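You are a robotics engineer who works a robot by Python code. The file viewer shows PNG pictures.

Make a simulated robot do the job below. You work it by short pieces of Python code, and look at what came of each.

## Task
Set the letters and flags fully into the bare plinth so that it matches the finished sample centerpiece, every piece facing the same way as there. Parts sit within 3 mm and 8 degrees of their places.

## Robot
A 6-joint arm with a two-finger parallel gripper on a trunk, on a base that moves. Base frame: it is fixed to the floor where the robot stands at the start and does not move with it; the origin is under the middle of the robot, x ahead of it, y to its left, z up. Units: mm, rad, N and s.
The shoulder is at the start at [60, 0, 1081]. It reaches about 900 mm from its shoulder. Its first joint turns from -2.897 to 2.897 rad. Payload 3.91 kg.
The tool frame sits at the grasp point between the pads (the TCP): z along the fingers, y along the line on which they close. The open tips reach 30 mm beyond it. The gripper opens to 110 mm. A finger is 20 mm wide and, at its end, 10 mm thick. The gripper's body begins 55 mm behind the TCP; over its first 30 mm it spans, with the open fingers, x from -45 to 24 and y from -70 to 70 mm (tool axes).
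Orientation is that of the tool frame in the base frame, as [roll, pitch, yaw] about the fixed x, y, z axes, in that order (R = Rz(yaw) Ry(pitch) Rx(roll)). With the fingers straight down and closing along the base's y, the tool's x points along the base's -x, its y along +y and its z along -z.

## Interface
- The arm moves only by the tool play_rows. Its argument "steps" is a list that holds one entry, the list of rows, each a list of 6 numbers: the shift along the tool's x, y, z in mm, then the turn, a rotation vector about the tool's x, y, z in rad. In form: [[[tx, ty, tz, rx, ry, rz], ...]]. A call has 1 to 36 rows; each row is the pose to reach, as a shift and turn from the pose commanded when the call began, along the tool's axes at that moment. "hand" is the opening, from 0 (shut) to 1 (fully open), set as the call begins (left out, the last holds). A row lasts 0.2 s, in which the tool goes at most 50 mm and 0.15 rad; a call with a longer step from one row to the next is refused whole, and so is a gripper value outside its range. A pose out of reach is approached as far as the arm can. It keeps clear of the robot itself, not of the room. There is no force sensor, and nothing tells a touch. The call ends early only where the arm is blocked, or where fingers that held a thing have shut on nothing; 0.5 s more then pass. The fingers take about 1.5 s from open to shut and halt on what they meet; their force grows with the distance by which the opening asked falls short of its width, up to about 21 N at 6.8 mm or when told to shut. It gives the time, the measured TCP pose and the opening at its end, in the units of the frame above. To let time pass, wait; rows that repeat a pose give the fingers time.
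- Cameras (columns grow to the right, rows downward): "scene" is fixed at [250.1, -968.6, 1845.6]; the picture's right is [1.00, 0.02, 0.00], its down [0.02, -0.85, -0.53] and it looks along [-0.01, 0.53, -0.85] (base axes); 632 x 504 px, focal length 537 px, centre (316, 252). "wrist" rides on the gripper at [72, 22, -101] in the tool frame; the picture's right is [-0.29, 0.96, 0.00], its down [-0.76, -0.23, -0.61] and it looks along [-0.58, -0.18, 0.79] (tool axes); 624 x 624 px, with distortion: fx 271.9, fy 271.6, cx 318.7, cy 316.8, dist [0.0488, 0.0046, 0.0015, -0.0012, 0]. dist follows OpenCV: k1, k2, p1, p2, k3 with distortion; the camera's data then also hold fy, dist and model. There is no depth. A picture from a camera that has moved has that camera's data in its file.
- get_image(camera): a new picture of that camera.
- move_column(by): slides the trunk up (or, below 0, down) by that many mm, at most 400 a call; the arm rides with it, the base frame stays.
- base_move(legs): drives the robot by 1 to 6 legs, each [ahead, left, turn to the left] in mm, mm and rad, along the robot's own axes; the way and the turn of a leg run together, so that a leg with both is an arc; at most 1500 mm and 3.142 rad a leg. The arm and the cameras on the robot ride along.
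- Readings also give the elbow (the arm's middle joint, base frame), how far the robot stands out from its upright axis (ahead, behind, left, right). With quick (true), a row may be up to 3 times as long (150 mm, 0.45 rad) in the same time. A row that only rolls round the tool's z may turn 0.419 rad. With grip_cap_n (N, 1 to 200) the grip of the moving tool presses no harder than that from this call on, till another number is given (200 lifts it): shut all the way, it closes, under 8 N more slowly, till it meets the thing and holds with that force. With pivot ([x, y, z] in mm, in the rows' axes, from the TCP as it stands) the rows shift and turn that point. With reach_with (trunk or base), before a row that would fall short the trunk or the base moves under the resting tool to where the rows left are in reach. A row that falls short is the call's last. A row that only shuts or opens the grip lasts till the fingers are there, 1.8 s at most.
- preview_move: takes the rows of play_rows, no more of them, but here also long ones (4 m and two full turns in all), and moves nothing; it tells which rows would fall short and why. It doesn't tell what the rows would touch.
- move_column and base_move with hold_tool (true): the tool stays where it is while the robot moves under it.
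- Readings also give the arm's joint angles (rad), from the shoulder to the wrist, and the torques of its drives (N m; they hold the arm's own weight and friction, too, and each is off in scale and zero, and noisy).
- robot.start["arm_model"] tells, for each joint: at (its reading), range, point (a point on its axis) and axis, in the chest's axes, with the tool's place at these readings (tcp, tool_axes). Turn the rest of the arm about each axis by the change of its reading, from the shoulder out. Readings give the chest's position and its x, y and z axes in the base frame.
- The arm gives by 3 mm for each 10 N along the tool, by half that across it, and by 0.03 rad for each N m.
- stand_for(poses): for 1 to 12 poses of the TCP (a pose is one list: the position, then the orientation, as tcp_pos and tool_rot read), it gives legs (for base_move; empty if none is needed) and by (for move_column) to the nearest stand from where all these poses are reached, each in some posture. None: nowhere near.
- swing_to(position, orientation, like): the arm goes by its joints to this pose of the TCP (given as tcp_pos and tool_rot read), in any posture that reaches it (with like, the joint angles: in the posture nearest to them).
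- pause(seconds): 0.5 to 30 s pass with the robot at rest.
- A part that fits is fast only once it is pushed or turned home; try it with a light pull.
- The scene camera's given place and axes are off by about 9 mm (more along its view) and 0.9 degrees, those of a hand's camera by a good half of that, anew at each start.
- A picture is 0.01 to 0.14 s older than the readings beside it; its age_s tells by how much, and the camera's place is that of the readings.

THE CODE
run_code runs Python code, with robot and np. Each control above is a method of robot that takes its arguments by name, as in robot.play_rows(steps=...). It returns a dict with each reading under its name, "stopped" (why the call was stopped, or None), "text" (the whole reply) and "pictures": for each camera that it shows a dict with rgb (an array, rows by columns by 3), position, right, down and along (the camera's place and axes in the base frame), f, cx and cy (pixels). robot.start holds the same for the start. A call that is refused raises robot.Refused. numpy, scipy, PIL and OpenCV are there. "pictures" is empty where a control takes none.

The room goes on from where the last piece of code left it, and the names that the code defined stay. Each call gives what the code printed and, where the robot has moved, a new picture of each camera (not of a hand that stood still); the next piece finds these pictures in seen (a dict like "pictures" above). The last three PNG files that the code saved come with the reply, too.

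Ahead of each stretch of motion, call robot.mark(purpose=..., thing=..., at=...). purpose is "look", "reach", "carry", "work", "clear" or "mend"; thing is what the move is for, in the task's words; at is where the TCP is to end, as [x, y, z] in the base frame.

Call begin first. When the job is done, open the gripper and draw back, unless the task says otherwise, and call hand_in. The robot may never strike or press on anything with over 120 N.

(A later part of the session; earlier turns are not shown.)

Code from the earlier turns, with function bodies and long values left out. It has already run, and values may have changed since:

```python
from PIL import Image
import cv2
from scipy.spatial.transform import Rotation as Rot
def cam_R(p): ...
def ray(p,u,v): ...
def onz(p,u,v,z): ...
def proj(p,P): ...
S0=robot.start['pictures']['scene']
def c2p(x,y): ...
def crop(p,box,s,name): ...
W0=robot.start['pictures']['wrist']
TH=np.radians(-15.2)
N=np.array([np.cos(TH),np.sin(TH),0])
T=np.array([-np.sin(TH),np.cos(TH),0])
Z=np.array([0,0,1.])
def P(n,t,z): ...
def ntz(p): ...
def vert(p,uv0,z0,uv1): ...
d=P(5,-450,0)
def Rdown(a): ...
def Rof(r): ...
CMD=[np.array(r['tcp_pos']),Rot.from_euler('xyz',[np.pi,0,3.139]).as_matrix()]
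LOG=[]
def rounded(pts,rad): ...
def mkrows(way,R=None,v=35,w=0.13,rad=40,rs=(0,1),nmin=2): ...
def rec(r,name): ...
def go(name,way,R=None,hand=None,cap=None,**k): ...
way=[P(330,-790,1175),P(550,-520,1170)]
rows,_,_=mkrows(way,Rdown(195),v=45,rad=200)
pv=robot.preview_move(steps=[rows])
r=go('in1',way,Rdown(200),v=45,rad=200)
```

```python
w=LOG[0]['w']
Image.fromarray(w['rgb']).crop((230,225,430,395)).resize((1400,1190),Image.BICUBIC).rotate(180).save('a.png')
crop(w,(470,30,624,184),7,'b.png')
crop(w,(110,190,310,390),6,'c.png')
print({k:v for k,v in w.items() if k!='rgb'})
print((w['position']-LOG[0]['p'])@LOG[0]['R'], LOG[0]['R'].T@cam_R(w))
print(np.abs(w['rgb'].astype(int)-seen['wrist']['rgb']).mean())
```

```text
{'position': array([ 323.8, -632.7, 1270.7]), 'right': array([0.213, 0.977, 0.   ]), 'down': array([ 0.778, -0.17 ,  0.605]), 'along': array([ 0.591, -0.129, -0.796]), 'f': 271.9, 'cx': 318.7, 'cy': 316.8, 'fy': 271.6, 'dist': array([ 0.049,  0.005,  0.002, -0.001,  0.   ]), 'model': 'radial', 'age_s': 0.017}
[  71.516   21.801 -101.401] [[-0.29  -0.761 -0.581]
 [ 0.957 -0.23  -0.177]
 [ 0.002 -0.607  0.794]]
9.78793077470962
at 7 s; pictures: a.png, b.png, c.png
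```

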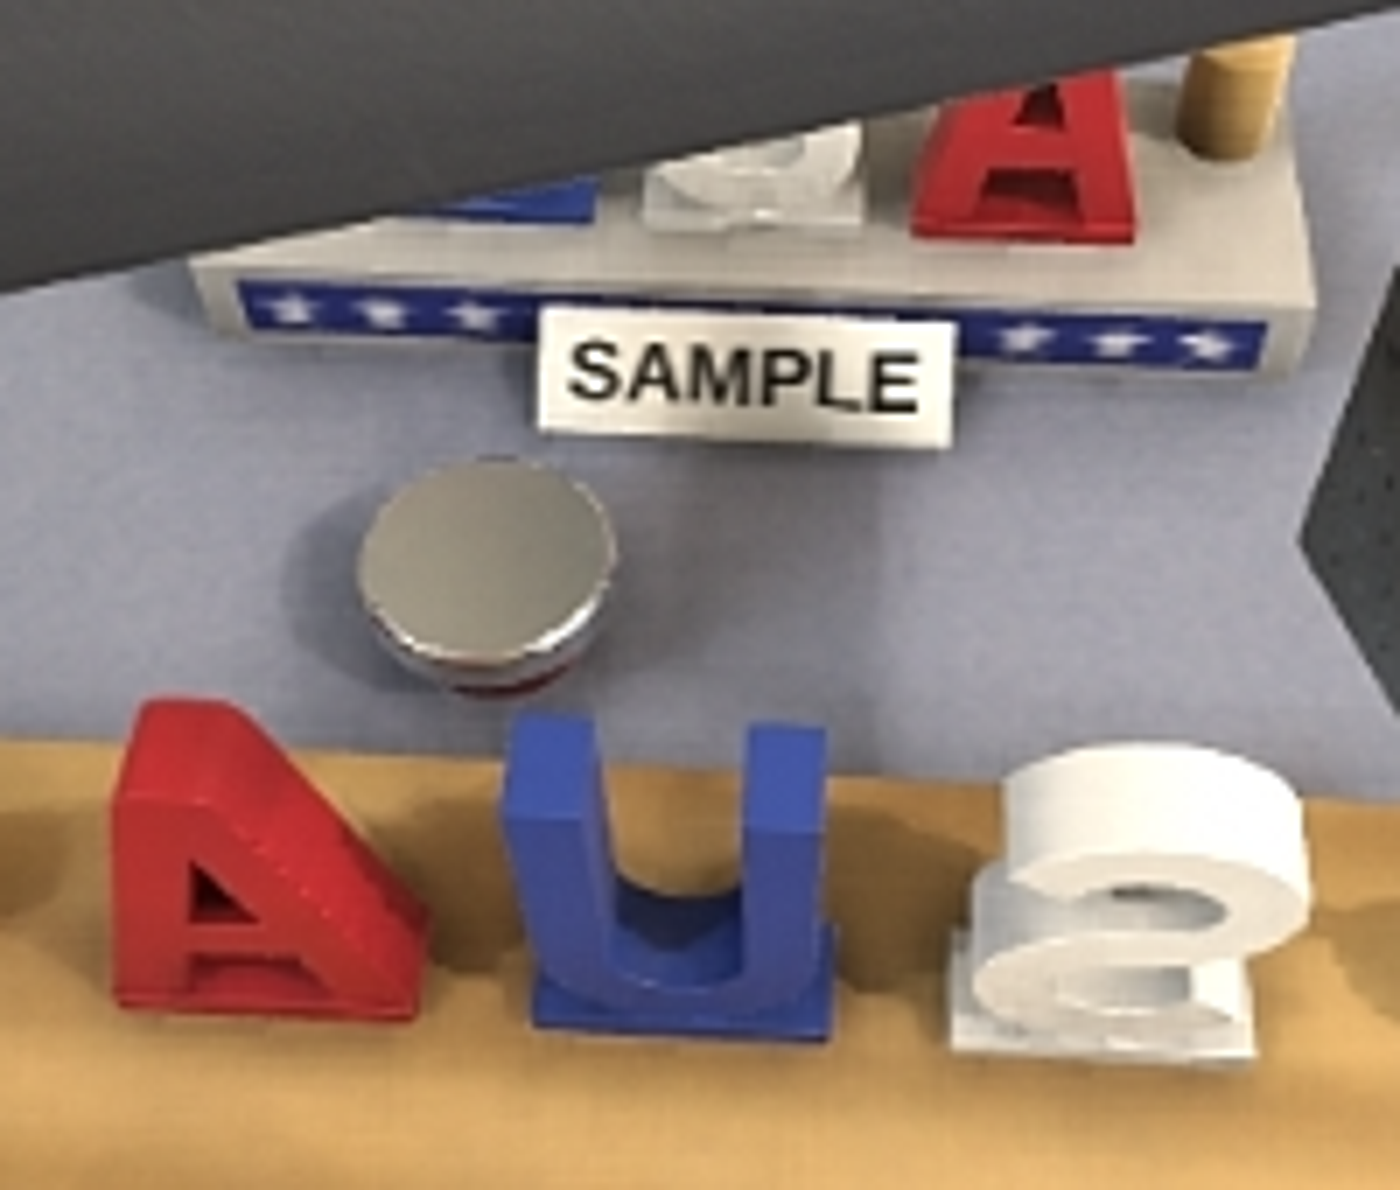

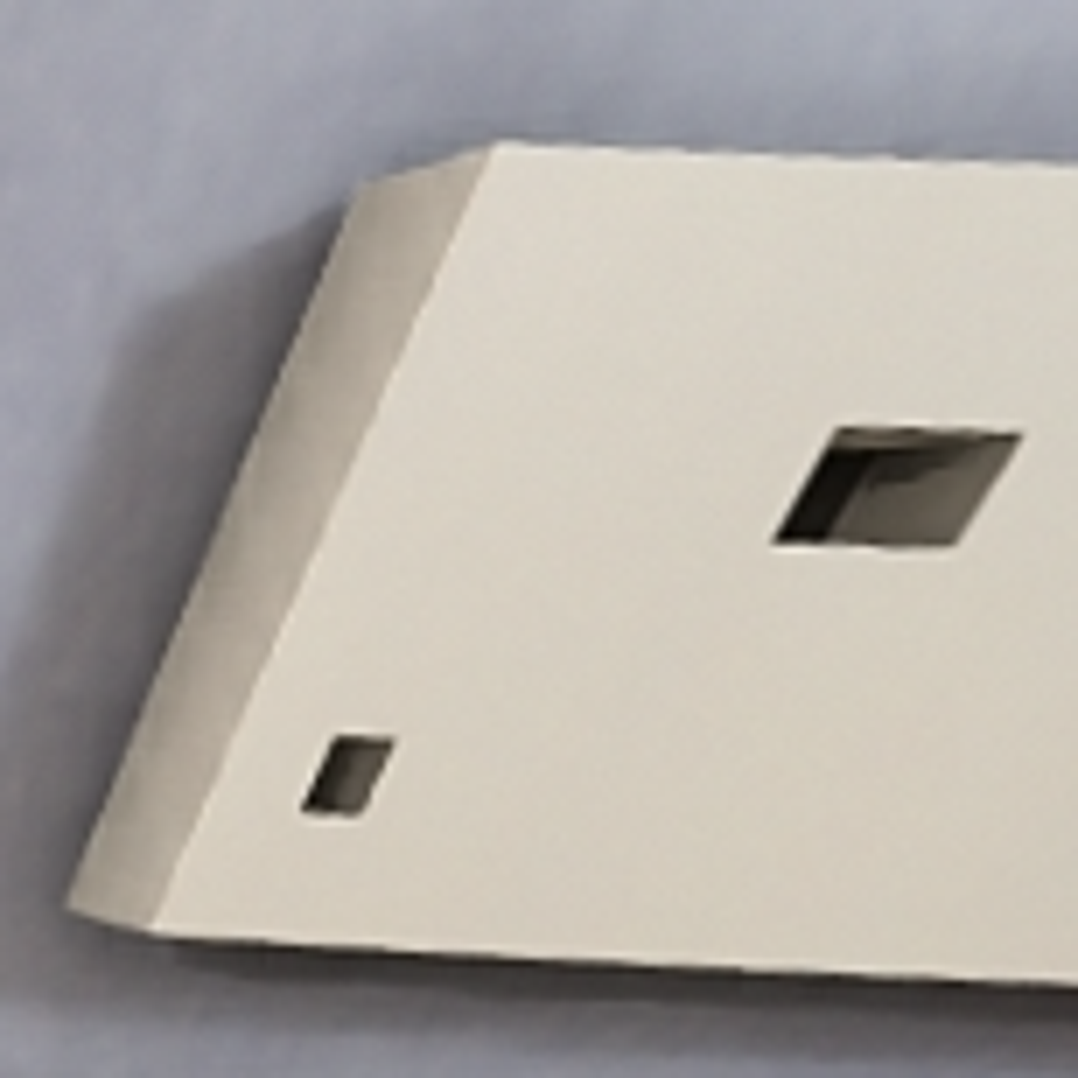

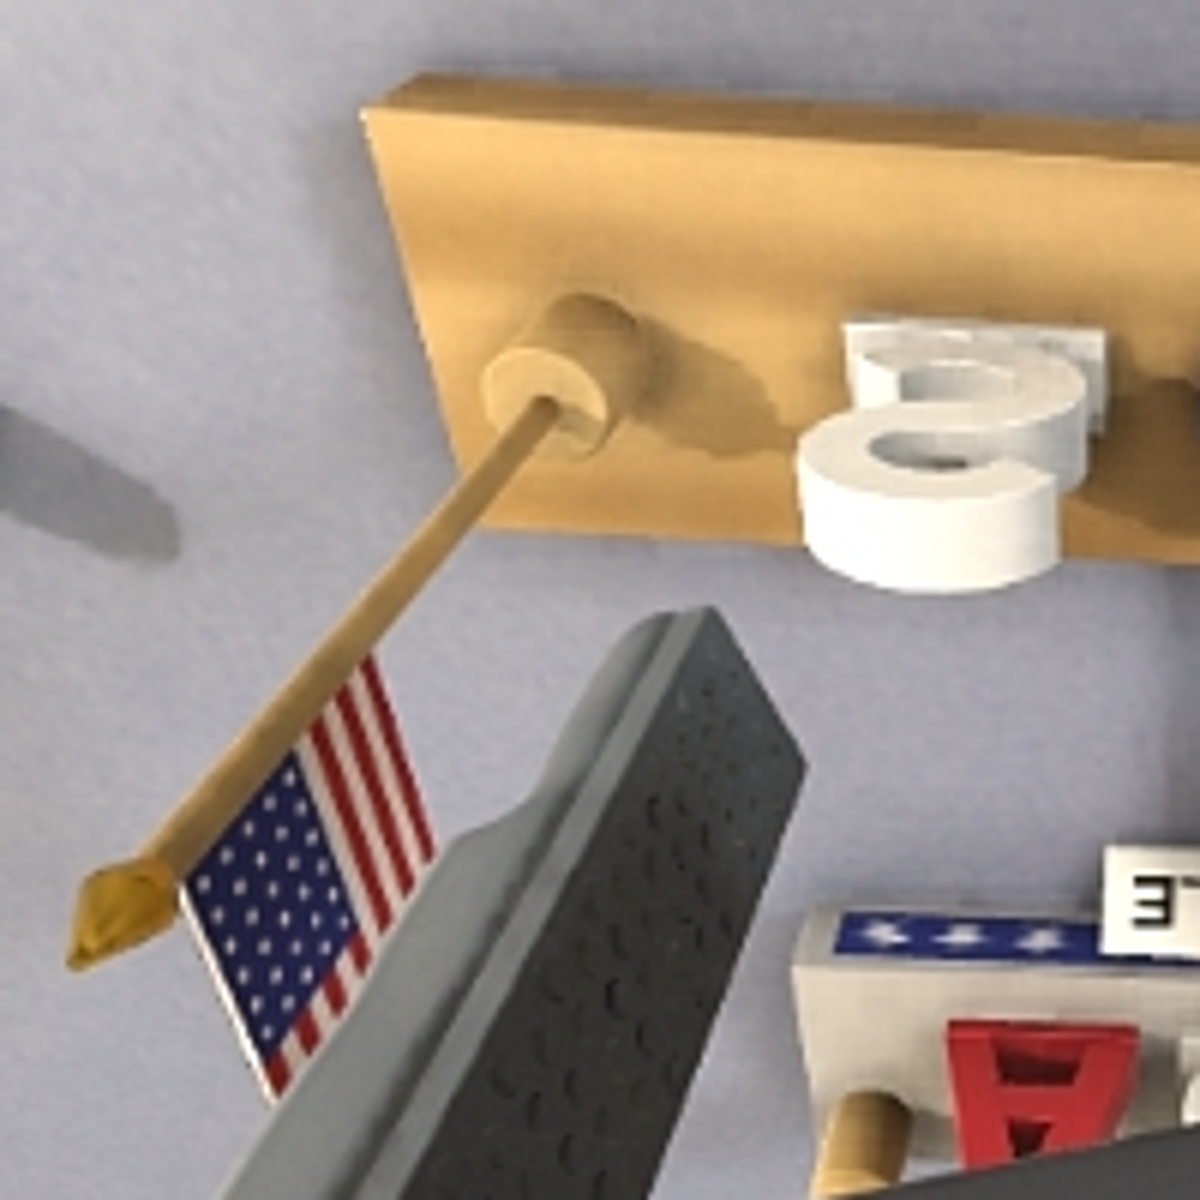

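```python
def tri(obs):
    A=np.zeros((3,3)); b=np.zeros(3); rs=[ray(p,*uv) for p,uv in obs]
    for o,d in rs: M=np.eye(3)-np.outer(d,d); A+=M; b+=M@o
    X=np.linalg.solve(A,b); return X,[round(float(np.linalg.norm(np.cross(X-o,d))),2) for o,d in rs]
def cp(box,s,x,y): return box[0]+(x+.5)/s-.5,box[1]+(y+.5)/s-.5
def ra(x,y): return cp((230,225),7,1399-x,1189-y)
prs={'pl_d':(c2p(84,513),cp((470,30),7,497,142)),'pl_c':(c2p(243,556),cp((470,30),7,150,933)),'h3':(c2p(174,413),cp((470,30),7,897,488)),'f2':(c2p(212,516),cp((470,30),7,348,775)),
'rack_d':(c2p(221,1350),cp((110,190),6,362,110)),'fin2':(c2p(447,1183),cp((110,190),6,70,968)),'col2':(c2p(364,1275),cp((110,190),6,546,402)),
'U1':(cp((390,240),6,361,667),ra(500,817)),'U2':(cp((390,240),6,336,822),ra(822,832)),'A':(cp((390,240),6,393,480),ra(112,795)),'samp_a':(c2p(850,760),ra(190,263)),'samp_d':(c2p(808,1378),ra(1315,303))}
for k,(a,b) in prs.items():
    X,e=tri([(S0,a),(w,b)]); print(k,ntz(X),e)
MP=np.array([72,22,-101.]); 
Ms=[(W0,robot.start),(w,LOG[0]['r'])]
for p_,r_ in Ms: print((p_['position']-np.array(r_['tcp_pos']))@Rof(r_),Rof(r_).T@cam_R(p_))
g=robot.get_image(camera='wrist'); print(g['text'])
for X in [(10,-55,30),(-10,-55,30),(10,55,30),(-10,55,30),(10,65,30)]: print(X,proj(w,LOG[0]['p']+LOG[0]['R']@np.array(X)))
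crop(w,(420,210,624,350),7,'a.png'); crop(w,(110,280,260,430),7,'b.png')
```

```text
pl_d [ 423.846 -273.63   809.986] [4.78, 4.78]
pl_c [ 512.34  -371.294  980.053] [5.33, 5.33]
h3 [ 469.313 -354.045 1046.825] [2.47, 2.47]
f2 [ 492.531 -401.893 1058.631] [4.52, 4.52]
rack_d [ 580.211 -699.069  927.084] [4.3, 4.3]
fin2 [ 622.984 -663.431 1123.395] [5.1, 5.1]
col2 [ 624.634 -662.482  961.253] [4.28, 4.28]
U1 [ 615.55  -480.956 1011.999] [5.87, 5.87]
U2 [ 615.82  -528.542 1012.068] [4.49, 4.49]
A [ 612.721 -426.194 1021.356] [6.09, 6.09]
samp_a [ 795.268 -377.433  949.237] [6.66, 6.66]
samp_d [ 801.133 -642.648  939.962] [7.34, 7.34]
[  72.317   22.419 -101.72 ] [[-0.292 -0.759 -0.582]
 [ 0.956 -0.231 -0.179]
 [ 0.001 -0.609  0.793]]
[  71.516   21.801 -101.401] [[-0.29  -0.761 -0.581]
 [ 0.957 -0.23  -0.177]
 [ 0.002 -0.607  0.794]]
taken
(10, -55, 30) [[219.843 289.5  ]]
(-10, -55, 30) [[236.605 316.574]]
(10, 55, 30) [[420.499 233.896]]
(-10, 55, 30) [[423.079 269.194]]
(10, 65, 30) [[442.119 227.739]]
at 7 s; pictures: a.png, b.png
```

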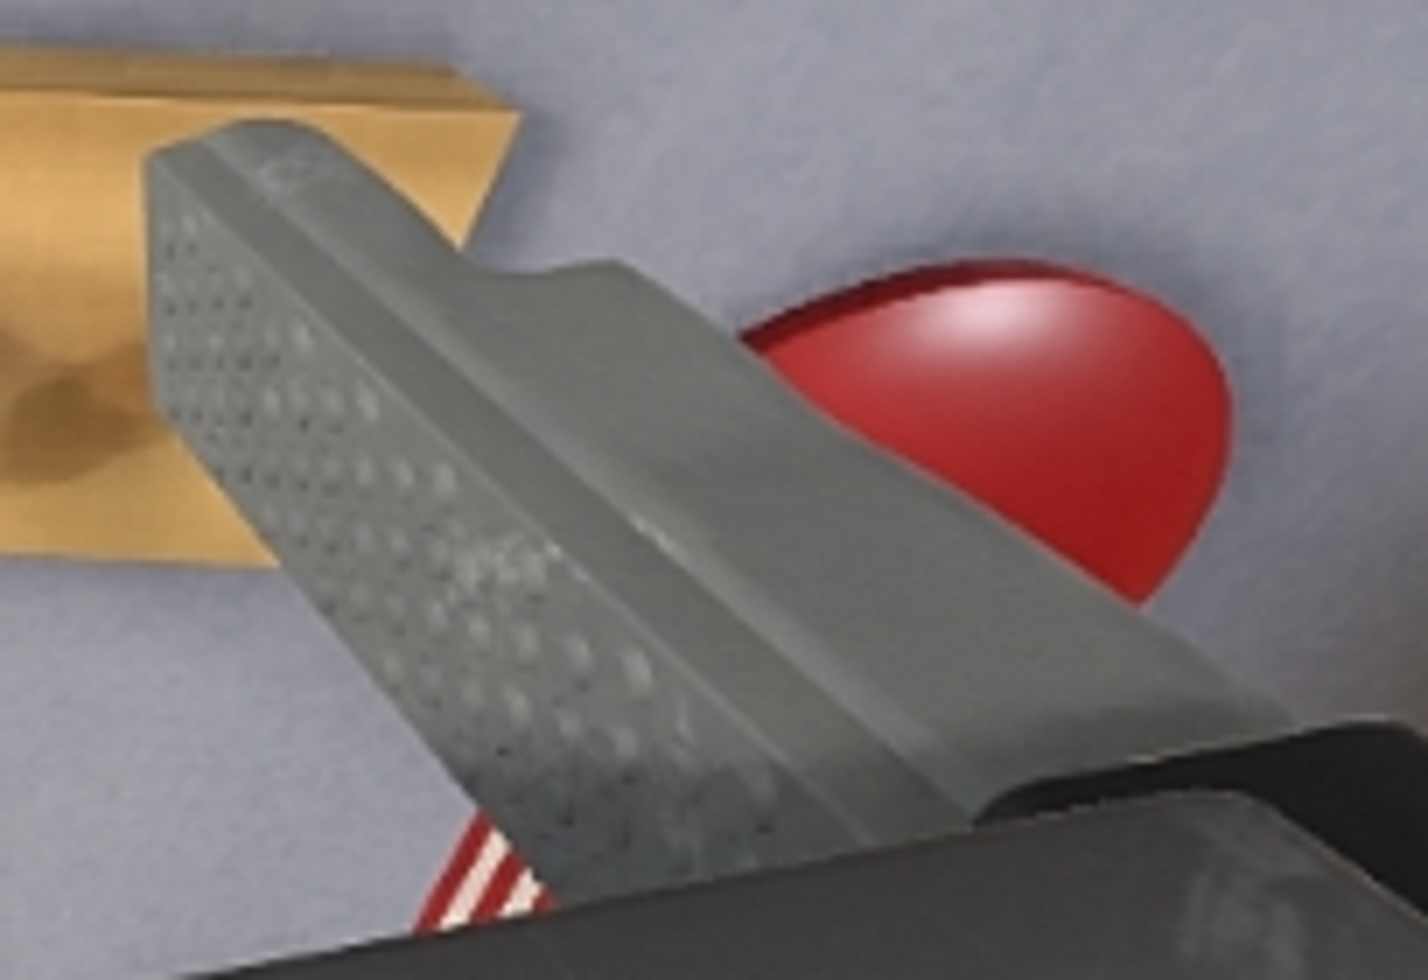

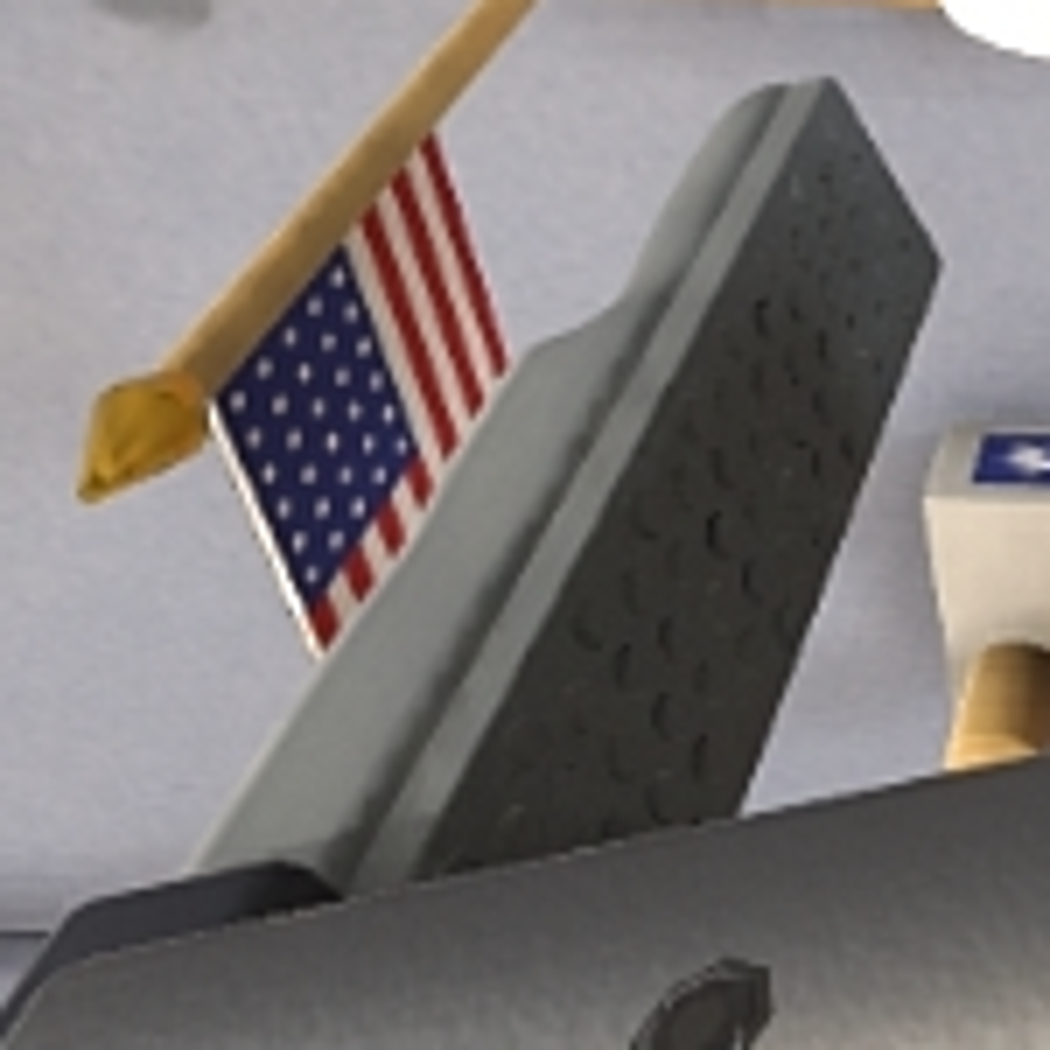

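```python
from scipy.optimize import least_squares
from scipy.ndimage import map_coordinates, gaussian_filter1d
# nominal mount: right horizontal, looks at tool axis
az=np.arctan2(0.2921,0.9563); el=np.arcsin(0.6074)
al=np.array([-np.sin(el)*np.cos(az),-np.sin(el)*np.sin(az),np.cos(el)]); rt=np.array([-np.sin(az),np.cos(az),0]); MR=np.array([rt,np.cross(al,rt),al]).T
MP=np.array([72,22,-101.4]); print(MR)
def toolpose(p):
    U_,_,V_=np.linalg.svd(cam_R(p)); R=U_@V_@MR.T; return p['position']-R@MP,R
KW=np.array([[271.9,0,318.7],[0,271.6,316.8],[0,0,1]]); DW=np.array(W0['dist'])
def und(uv): return cv2.undistortPoints(np.array(uv,float).reshape(-1,1,2),KW,DW)[:,0]
def mkcam(p,pos,R):
    q=dict(p); q['position']=pos; q['right'],q['down'],q['along']=R.T; return q
def toolcam(p,m): return mkcam(p,MP+m[:3],Rot.from_rotvec(m[3:6]).as_matrix()@MR)
def edge(img,a,b,half=2.5,step=1.0,trim=1.5,minc=8):
    a=np.array(a,float);b=np.array(b,float);L=np.linalg.norm(b-a);d=(b-a)/L
    c=np.array([a+d*s for s in np.arange(trim,L-trim+1e-6,step)]); 
    if len(c)==0: return np.zeros((0,2))
    return snap(img,c,np.tile([-d[1],d[0]],(len(c),1)),half,minc)
def snap(img,c,nr,half=2.5,minc=8,idx=False):
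    im=img.astype(float); o=np.arange(-half-1.5,half+1.51,0.1); pts=c[:,None]+o[None,:,None]*nr[:,None]; tg=np.c_[nr[:,1],-nr[:,0]]
    pr=sum(np.stack([map_coordinates(im[...,k],[(pts+s*tg[:,None])[...,1],(pts+s*tg[:,None])[...,0]],order=1,mode='nearest') for k in range(3)],-1) for s in(-.6,0,.6))/3
    g=np.linalg.norm(gaussian_filter1d(pr,5,axis=1,order=1),axis=2)*10; g=g[:,15:-15]; o=o[15:-15]; j=g.argmax(1)
    ok=(j>0)&(j<len(o)-1)&(g.max(1)>minc)
    out=(c+o[j][:,None]*nr)[ok]
    return (out,ok) if idx else out
A_=lambda x,y:cp((420,210),7,x,y); B_=lambda x,y:cp((110,280),7,x,y)
FE=[((10,1,30),(-10,1,30),edge(w['rgb'],A_(143,165),A_(155,405))),((-10,1,30),(-10,1,-20),edge(w['rgb'],A_(165,420),A_(560,895))),((10,1,30),(10,1,-20),edge(w['rgb'],A_(600,600),A_(865,840),minc=3)),
((10,-1,30),(-10,-1,30),edge(w['rgb'],B_(835,82),B_(940,255))),((-10,-1,30),(-10,-1,-20),edge(w['rgb'],B_(940,275),B_(745,810))),((10,-1,30),(10,-1,-20),edge(w['rgb'],B_(800,130),B_(415,875)))]
def lres(cam,A,B,xy):
    R=cam_R(cam); a=(np.array(A)-cam['position'])@R; b=(np.array(B)-cam['position'])@R; l=np.cross(a,b); l/=np.linalg.norm(l[:2]); return (xy@l[:2]+l[2])*cam['f']
FEu=[(a,b,und(e)) for a,b,e in FE]
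def f(x):
    c=toolcam(w,x); s=np.array([1+x[6]/10,55,1]); return np.concatenate([lres(c,np.array(a)*s,np.array(b)*s,e)/np.sqrt(len(e))/0.15 for a,b,e in FEu]+[x[:3]/5,x[3:6]/0.009,[x[6]/0.5]])
so=least_squares(f,np.zeros(7)); print(so.x*[1,1,1,1e3,1e3,1e3,1],so.cost,np.sqrt(np.diag(np.linalg.inv(so.jac.T@so.jac)))*[1,1,1,1e3,1e3,1e3,1]); M=so.x[:6]
def wcam(p,m=None):
    m=M if m is None else m; t,R=toolpose(p); return mkcam(p,t+R@(MP+m[:3]),R@Rot.from_rotvec(m[3:6]).as_matrix()@MR)
wc=wcam(w)
for k,(a,b) in prs.items():
    X,e=tri([(S0,a),(wc,b)]); print(k,ntz(X),e,ntz(onz(wc,*b,937)))
for xy in [(500,817),(578,820),(592,715),(510,712),(745,828),(822,832),(826,728),(750,724)]: print(ntz(onz(wc,*ra(*xy),1005)))
for xy in [(1007,790),(1007,880),(972,985),(420,1015),(215,800),(535,1025),(830,1040),(952,1052)]: print(ntz(onz(wc,*ra(*xy),990)),ntz(onz(wc,*ra(*xy),935)))
t_,R_=toolpose(w); print(ntz(t_-CMD[0]),ntz(Rot.from_matrix(R_@CMD[1].T).as_rotvec())*1e3)
tc=toolcam(w,M)
for xy in [(310,125),(480,275),(620,263),(830,420),(1130,600)]:
    o,d=ray(tc,*A_(*xy)); print(o+d*(9-o[0])/d[0])
```

```text
[[-0.292 -0.76  -0.581]
 [ 0.956 -0.232 -0.177]
 [ 0.    -0.607  0.794]]
[-2.963 -7.731  4.778 -1.276  6.751  0.025 -0.261] 29.850518151080536 [0.268 0.388 0.247 1.436 3.031 2.669 0.059]
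pl_d [ 423.662 -269.342  794.008] [0.53, 0.53] [ 441.786 -348.496  937.   ]
pl_c [ 511.016 -400.007 1022.923] [1.52, 1.52] [ 521.105 -351.047  937.   ]
h3 [ 468.127 -296.112  957.282] [4.47, 4.47] [ 471.869 -280.712  937.   ]
f2 [ 493.772 -421.724 1083.902] [0.06, 0.06] [ 501.825 -332.646  937.   ]
rack_d [ 579.814 -700.135  932.836] [4.4, 4.4] [ 582.903 -697.051  937.   ]
fin2 [ 622.238 -664.077 1123.734] [4.25, 4.25] [ 814.709 -834.872  937.   ]
col2 [ 623.316 -664.056  966.517] [3.62, 3.62] [ 640.967 -675.732  937.   ]
U1 [ 612.643 -488.194 1022.025] [3.12, 3.12] [ 660.665 -469.442  937.   ]
U2 [ 613.189 -533.774 1021.051] [2.53, 2.53] [ 660.543 -532.184  937.   ]
A [ 610.503 -434.781 1029.739] [2.34, 2.34] [ 661.858 -393.213  937.   ]
samp_a [ 794.341 -382.335  948.865] [2.16, 2.16] [ 807.236 -374.266  937.   ]
samp_d [ 798.848 -645.022  941.146] [4.73, 4.73] [ 807.592 -643.763  937.   ]
[ 624.091 -482.361 1005.   ]
[ 624.167 -494.444 1005.   ]
[ 643.177 -494.54  1005.   ]
[ 643.079 -481.341 1005.   ]
[ 624.078 -520.27  1005.   ]
[ 623.994 -532.132 1005.   ]
[ 642.65  -532.111 1005.   ]
[ 642.775 -519.95  1005.   ]
[ 641.41  -562.321  990.   ] [ 672.836 -568.38   935.   ]
[ 625.002 -561.929  990.   ] [ 653.157 -567.91   935.   ]
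[ 606.859 -556.12   990.   ] [ 631.398 -560.942  935.   ]
[ 597.765 -472.075  990.   ] [ 620.491 -460.144  935.   ]
[ 633.031 -432.522  990.   ] [ 662.787 -412.706  935.   ]
[ 597.013 -489.753  990.   ] [ 619.589 -481.345  935.   ]
[ 596.888 -534.583  990.   ] [ 619.439 -535.111  935.   ]
[ 595.976 -552.97   990.   ] [ 618.345 -557.164  935.   ]
[ 3.267 -1.843 -0.908] [ 0.29   2.785 -2.07 ]
[ 9.    64.334 27.333]
[ 9.    63.637  3.77 ]
[ 9.    69.194  1.297]
[  9.     68.756 -16.453]
[  9.     69.723 -32.112]
at 7 s; pictures: none, as the robot has not moved
```

```python
OFF=P(3.0,-1.8,-0.9); DR=Rot.from_rotvec(P(0.5,2.5,-2.5)/1000).as_matrix()
CMD[0]=CMD[0]+OFF; CMD[1]=Rot.from_rotvec([0,0,-0.0025]).as_matrix()@CMD[1]
LOG[0]['cp']=CMD[0].copy(); LOG[0]['cR']=CMD[1].copy()
tg=P(627,-508,1068)
robot.mark(purpose="reach",thing="letter U",at=tg.tolist())
r=go('preU',[P(627,-508,1115),tg],Rdown(179.5),hand=62/110,v=35)
```

```text
rows 6
1 preU stopped None cmd [ 627. -508. 1068.] meas-cmd [-1.206  1.87   1.7  ] rot mrad [-0.561  4.005  1.425] w 62.1 
 q [0.386, 0.803, 0.0, 0.92, -0.002, 1.421, -0.115] tau [-0.3, -16.97, 0.07, -8.07, -0.13, -0.11, -0.01] trunk [-521.0, 69.0]
at 9 s; pictures: scene, wrist
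```

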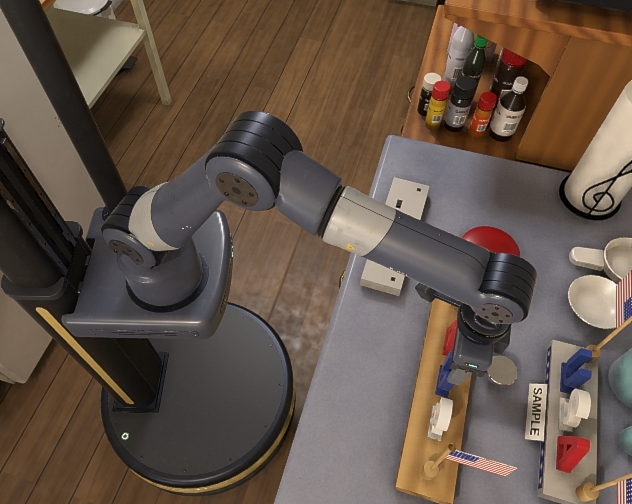

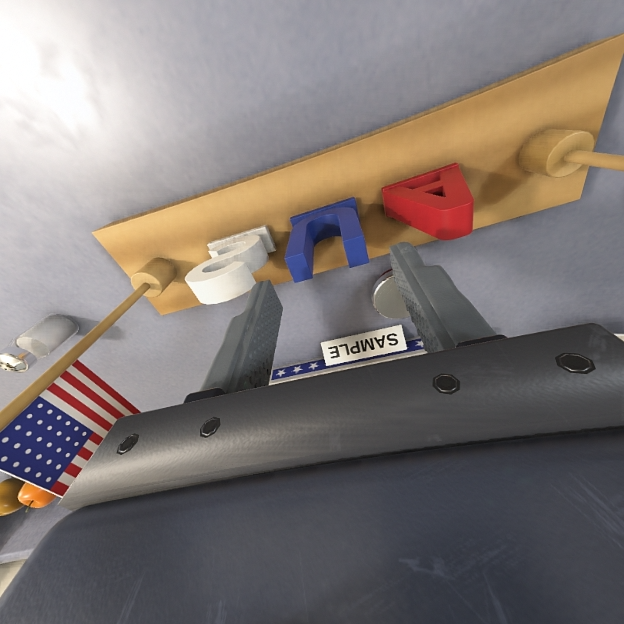

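```python
w1=LOG[1]['w']; t_,R_=toolpose(w1); print(ntz(t_-CMD[0]),ntz(Rot.from_matrix(R_@CMD[1].T).as_rotvec())*1e3)
crop(w1,(260,180,400,300),10,'a.png'); crop(w1,(370,110,624,260),6,'b.png'); crop(w1,(80,200,300,330),7,'c.png')
for L in LOG: print(L['r']['text'])
```

```text
[-1.496  1.267  1.192] [-2.038  3.554  2.557]
time_s: 7.5
tcp_pos: [396.6, -648.5, 1169.1]
tool_rot: [3.139, -0.002, -3.062]
width: 110.1
joint angles: [0.436, 0.545, 0.0, 1.038, 0.0, 1.564, -0.52]
joint torques: [-0.74, -14.39, -0.14, -7.73, -0.1, -0.2, -0.02]
elbow: [89.6, -509.0, 1408.3]
joints allow a turn about the tool's z of: [3.491, -2.443]
trunk travel left (down, up): [-521.0, 69.0]
robot x, y, heading: [-113.5, -435.9, -0.006]
stands out: [564.0, 296.0, 296.0, 296.0]
chest position: [-114.5, -436.5, 1080.8]
chest axes: [[1.0, -0.0031, -0.0007], [0.0031, 1.0, 0.0], [0.0007, 0.0, 1.0]]
time_s: 9.1
tcp_pos: [471.2, -652.5, 1069.7]
tool_rot: [-3.141, -0.004, 2.869]
width: 62.1
joint angles: [0.386, 0.803, 0.0, 0.92, -0.002, 1.421, -0.115]
joint torques: [-0.3, -16.97, 0.07, -8.07, -0.13, -0.11, -0.01]
elbow: [166.9, -526.7, 1353.4]
joints allow a turn about the tool's z of: [3.142, -2.793]
trunk travel left (down, up): [-521.0, 69.0]
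robot x, y, heading: [-113.5, -435.9, -0.006]
stands out: [639.0, 296.0, 296.0, 296.0]
chest position: [-114.2, -436.5, 1080.8]
chest axes: [[1.0, -0.0031, -0.0009], [0.0031, 1.0, 0.0], [0.0009, -0.0001, 1.0]]
at 9 s; pictures: a.png, b.png, c.png
```

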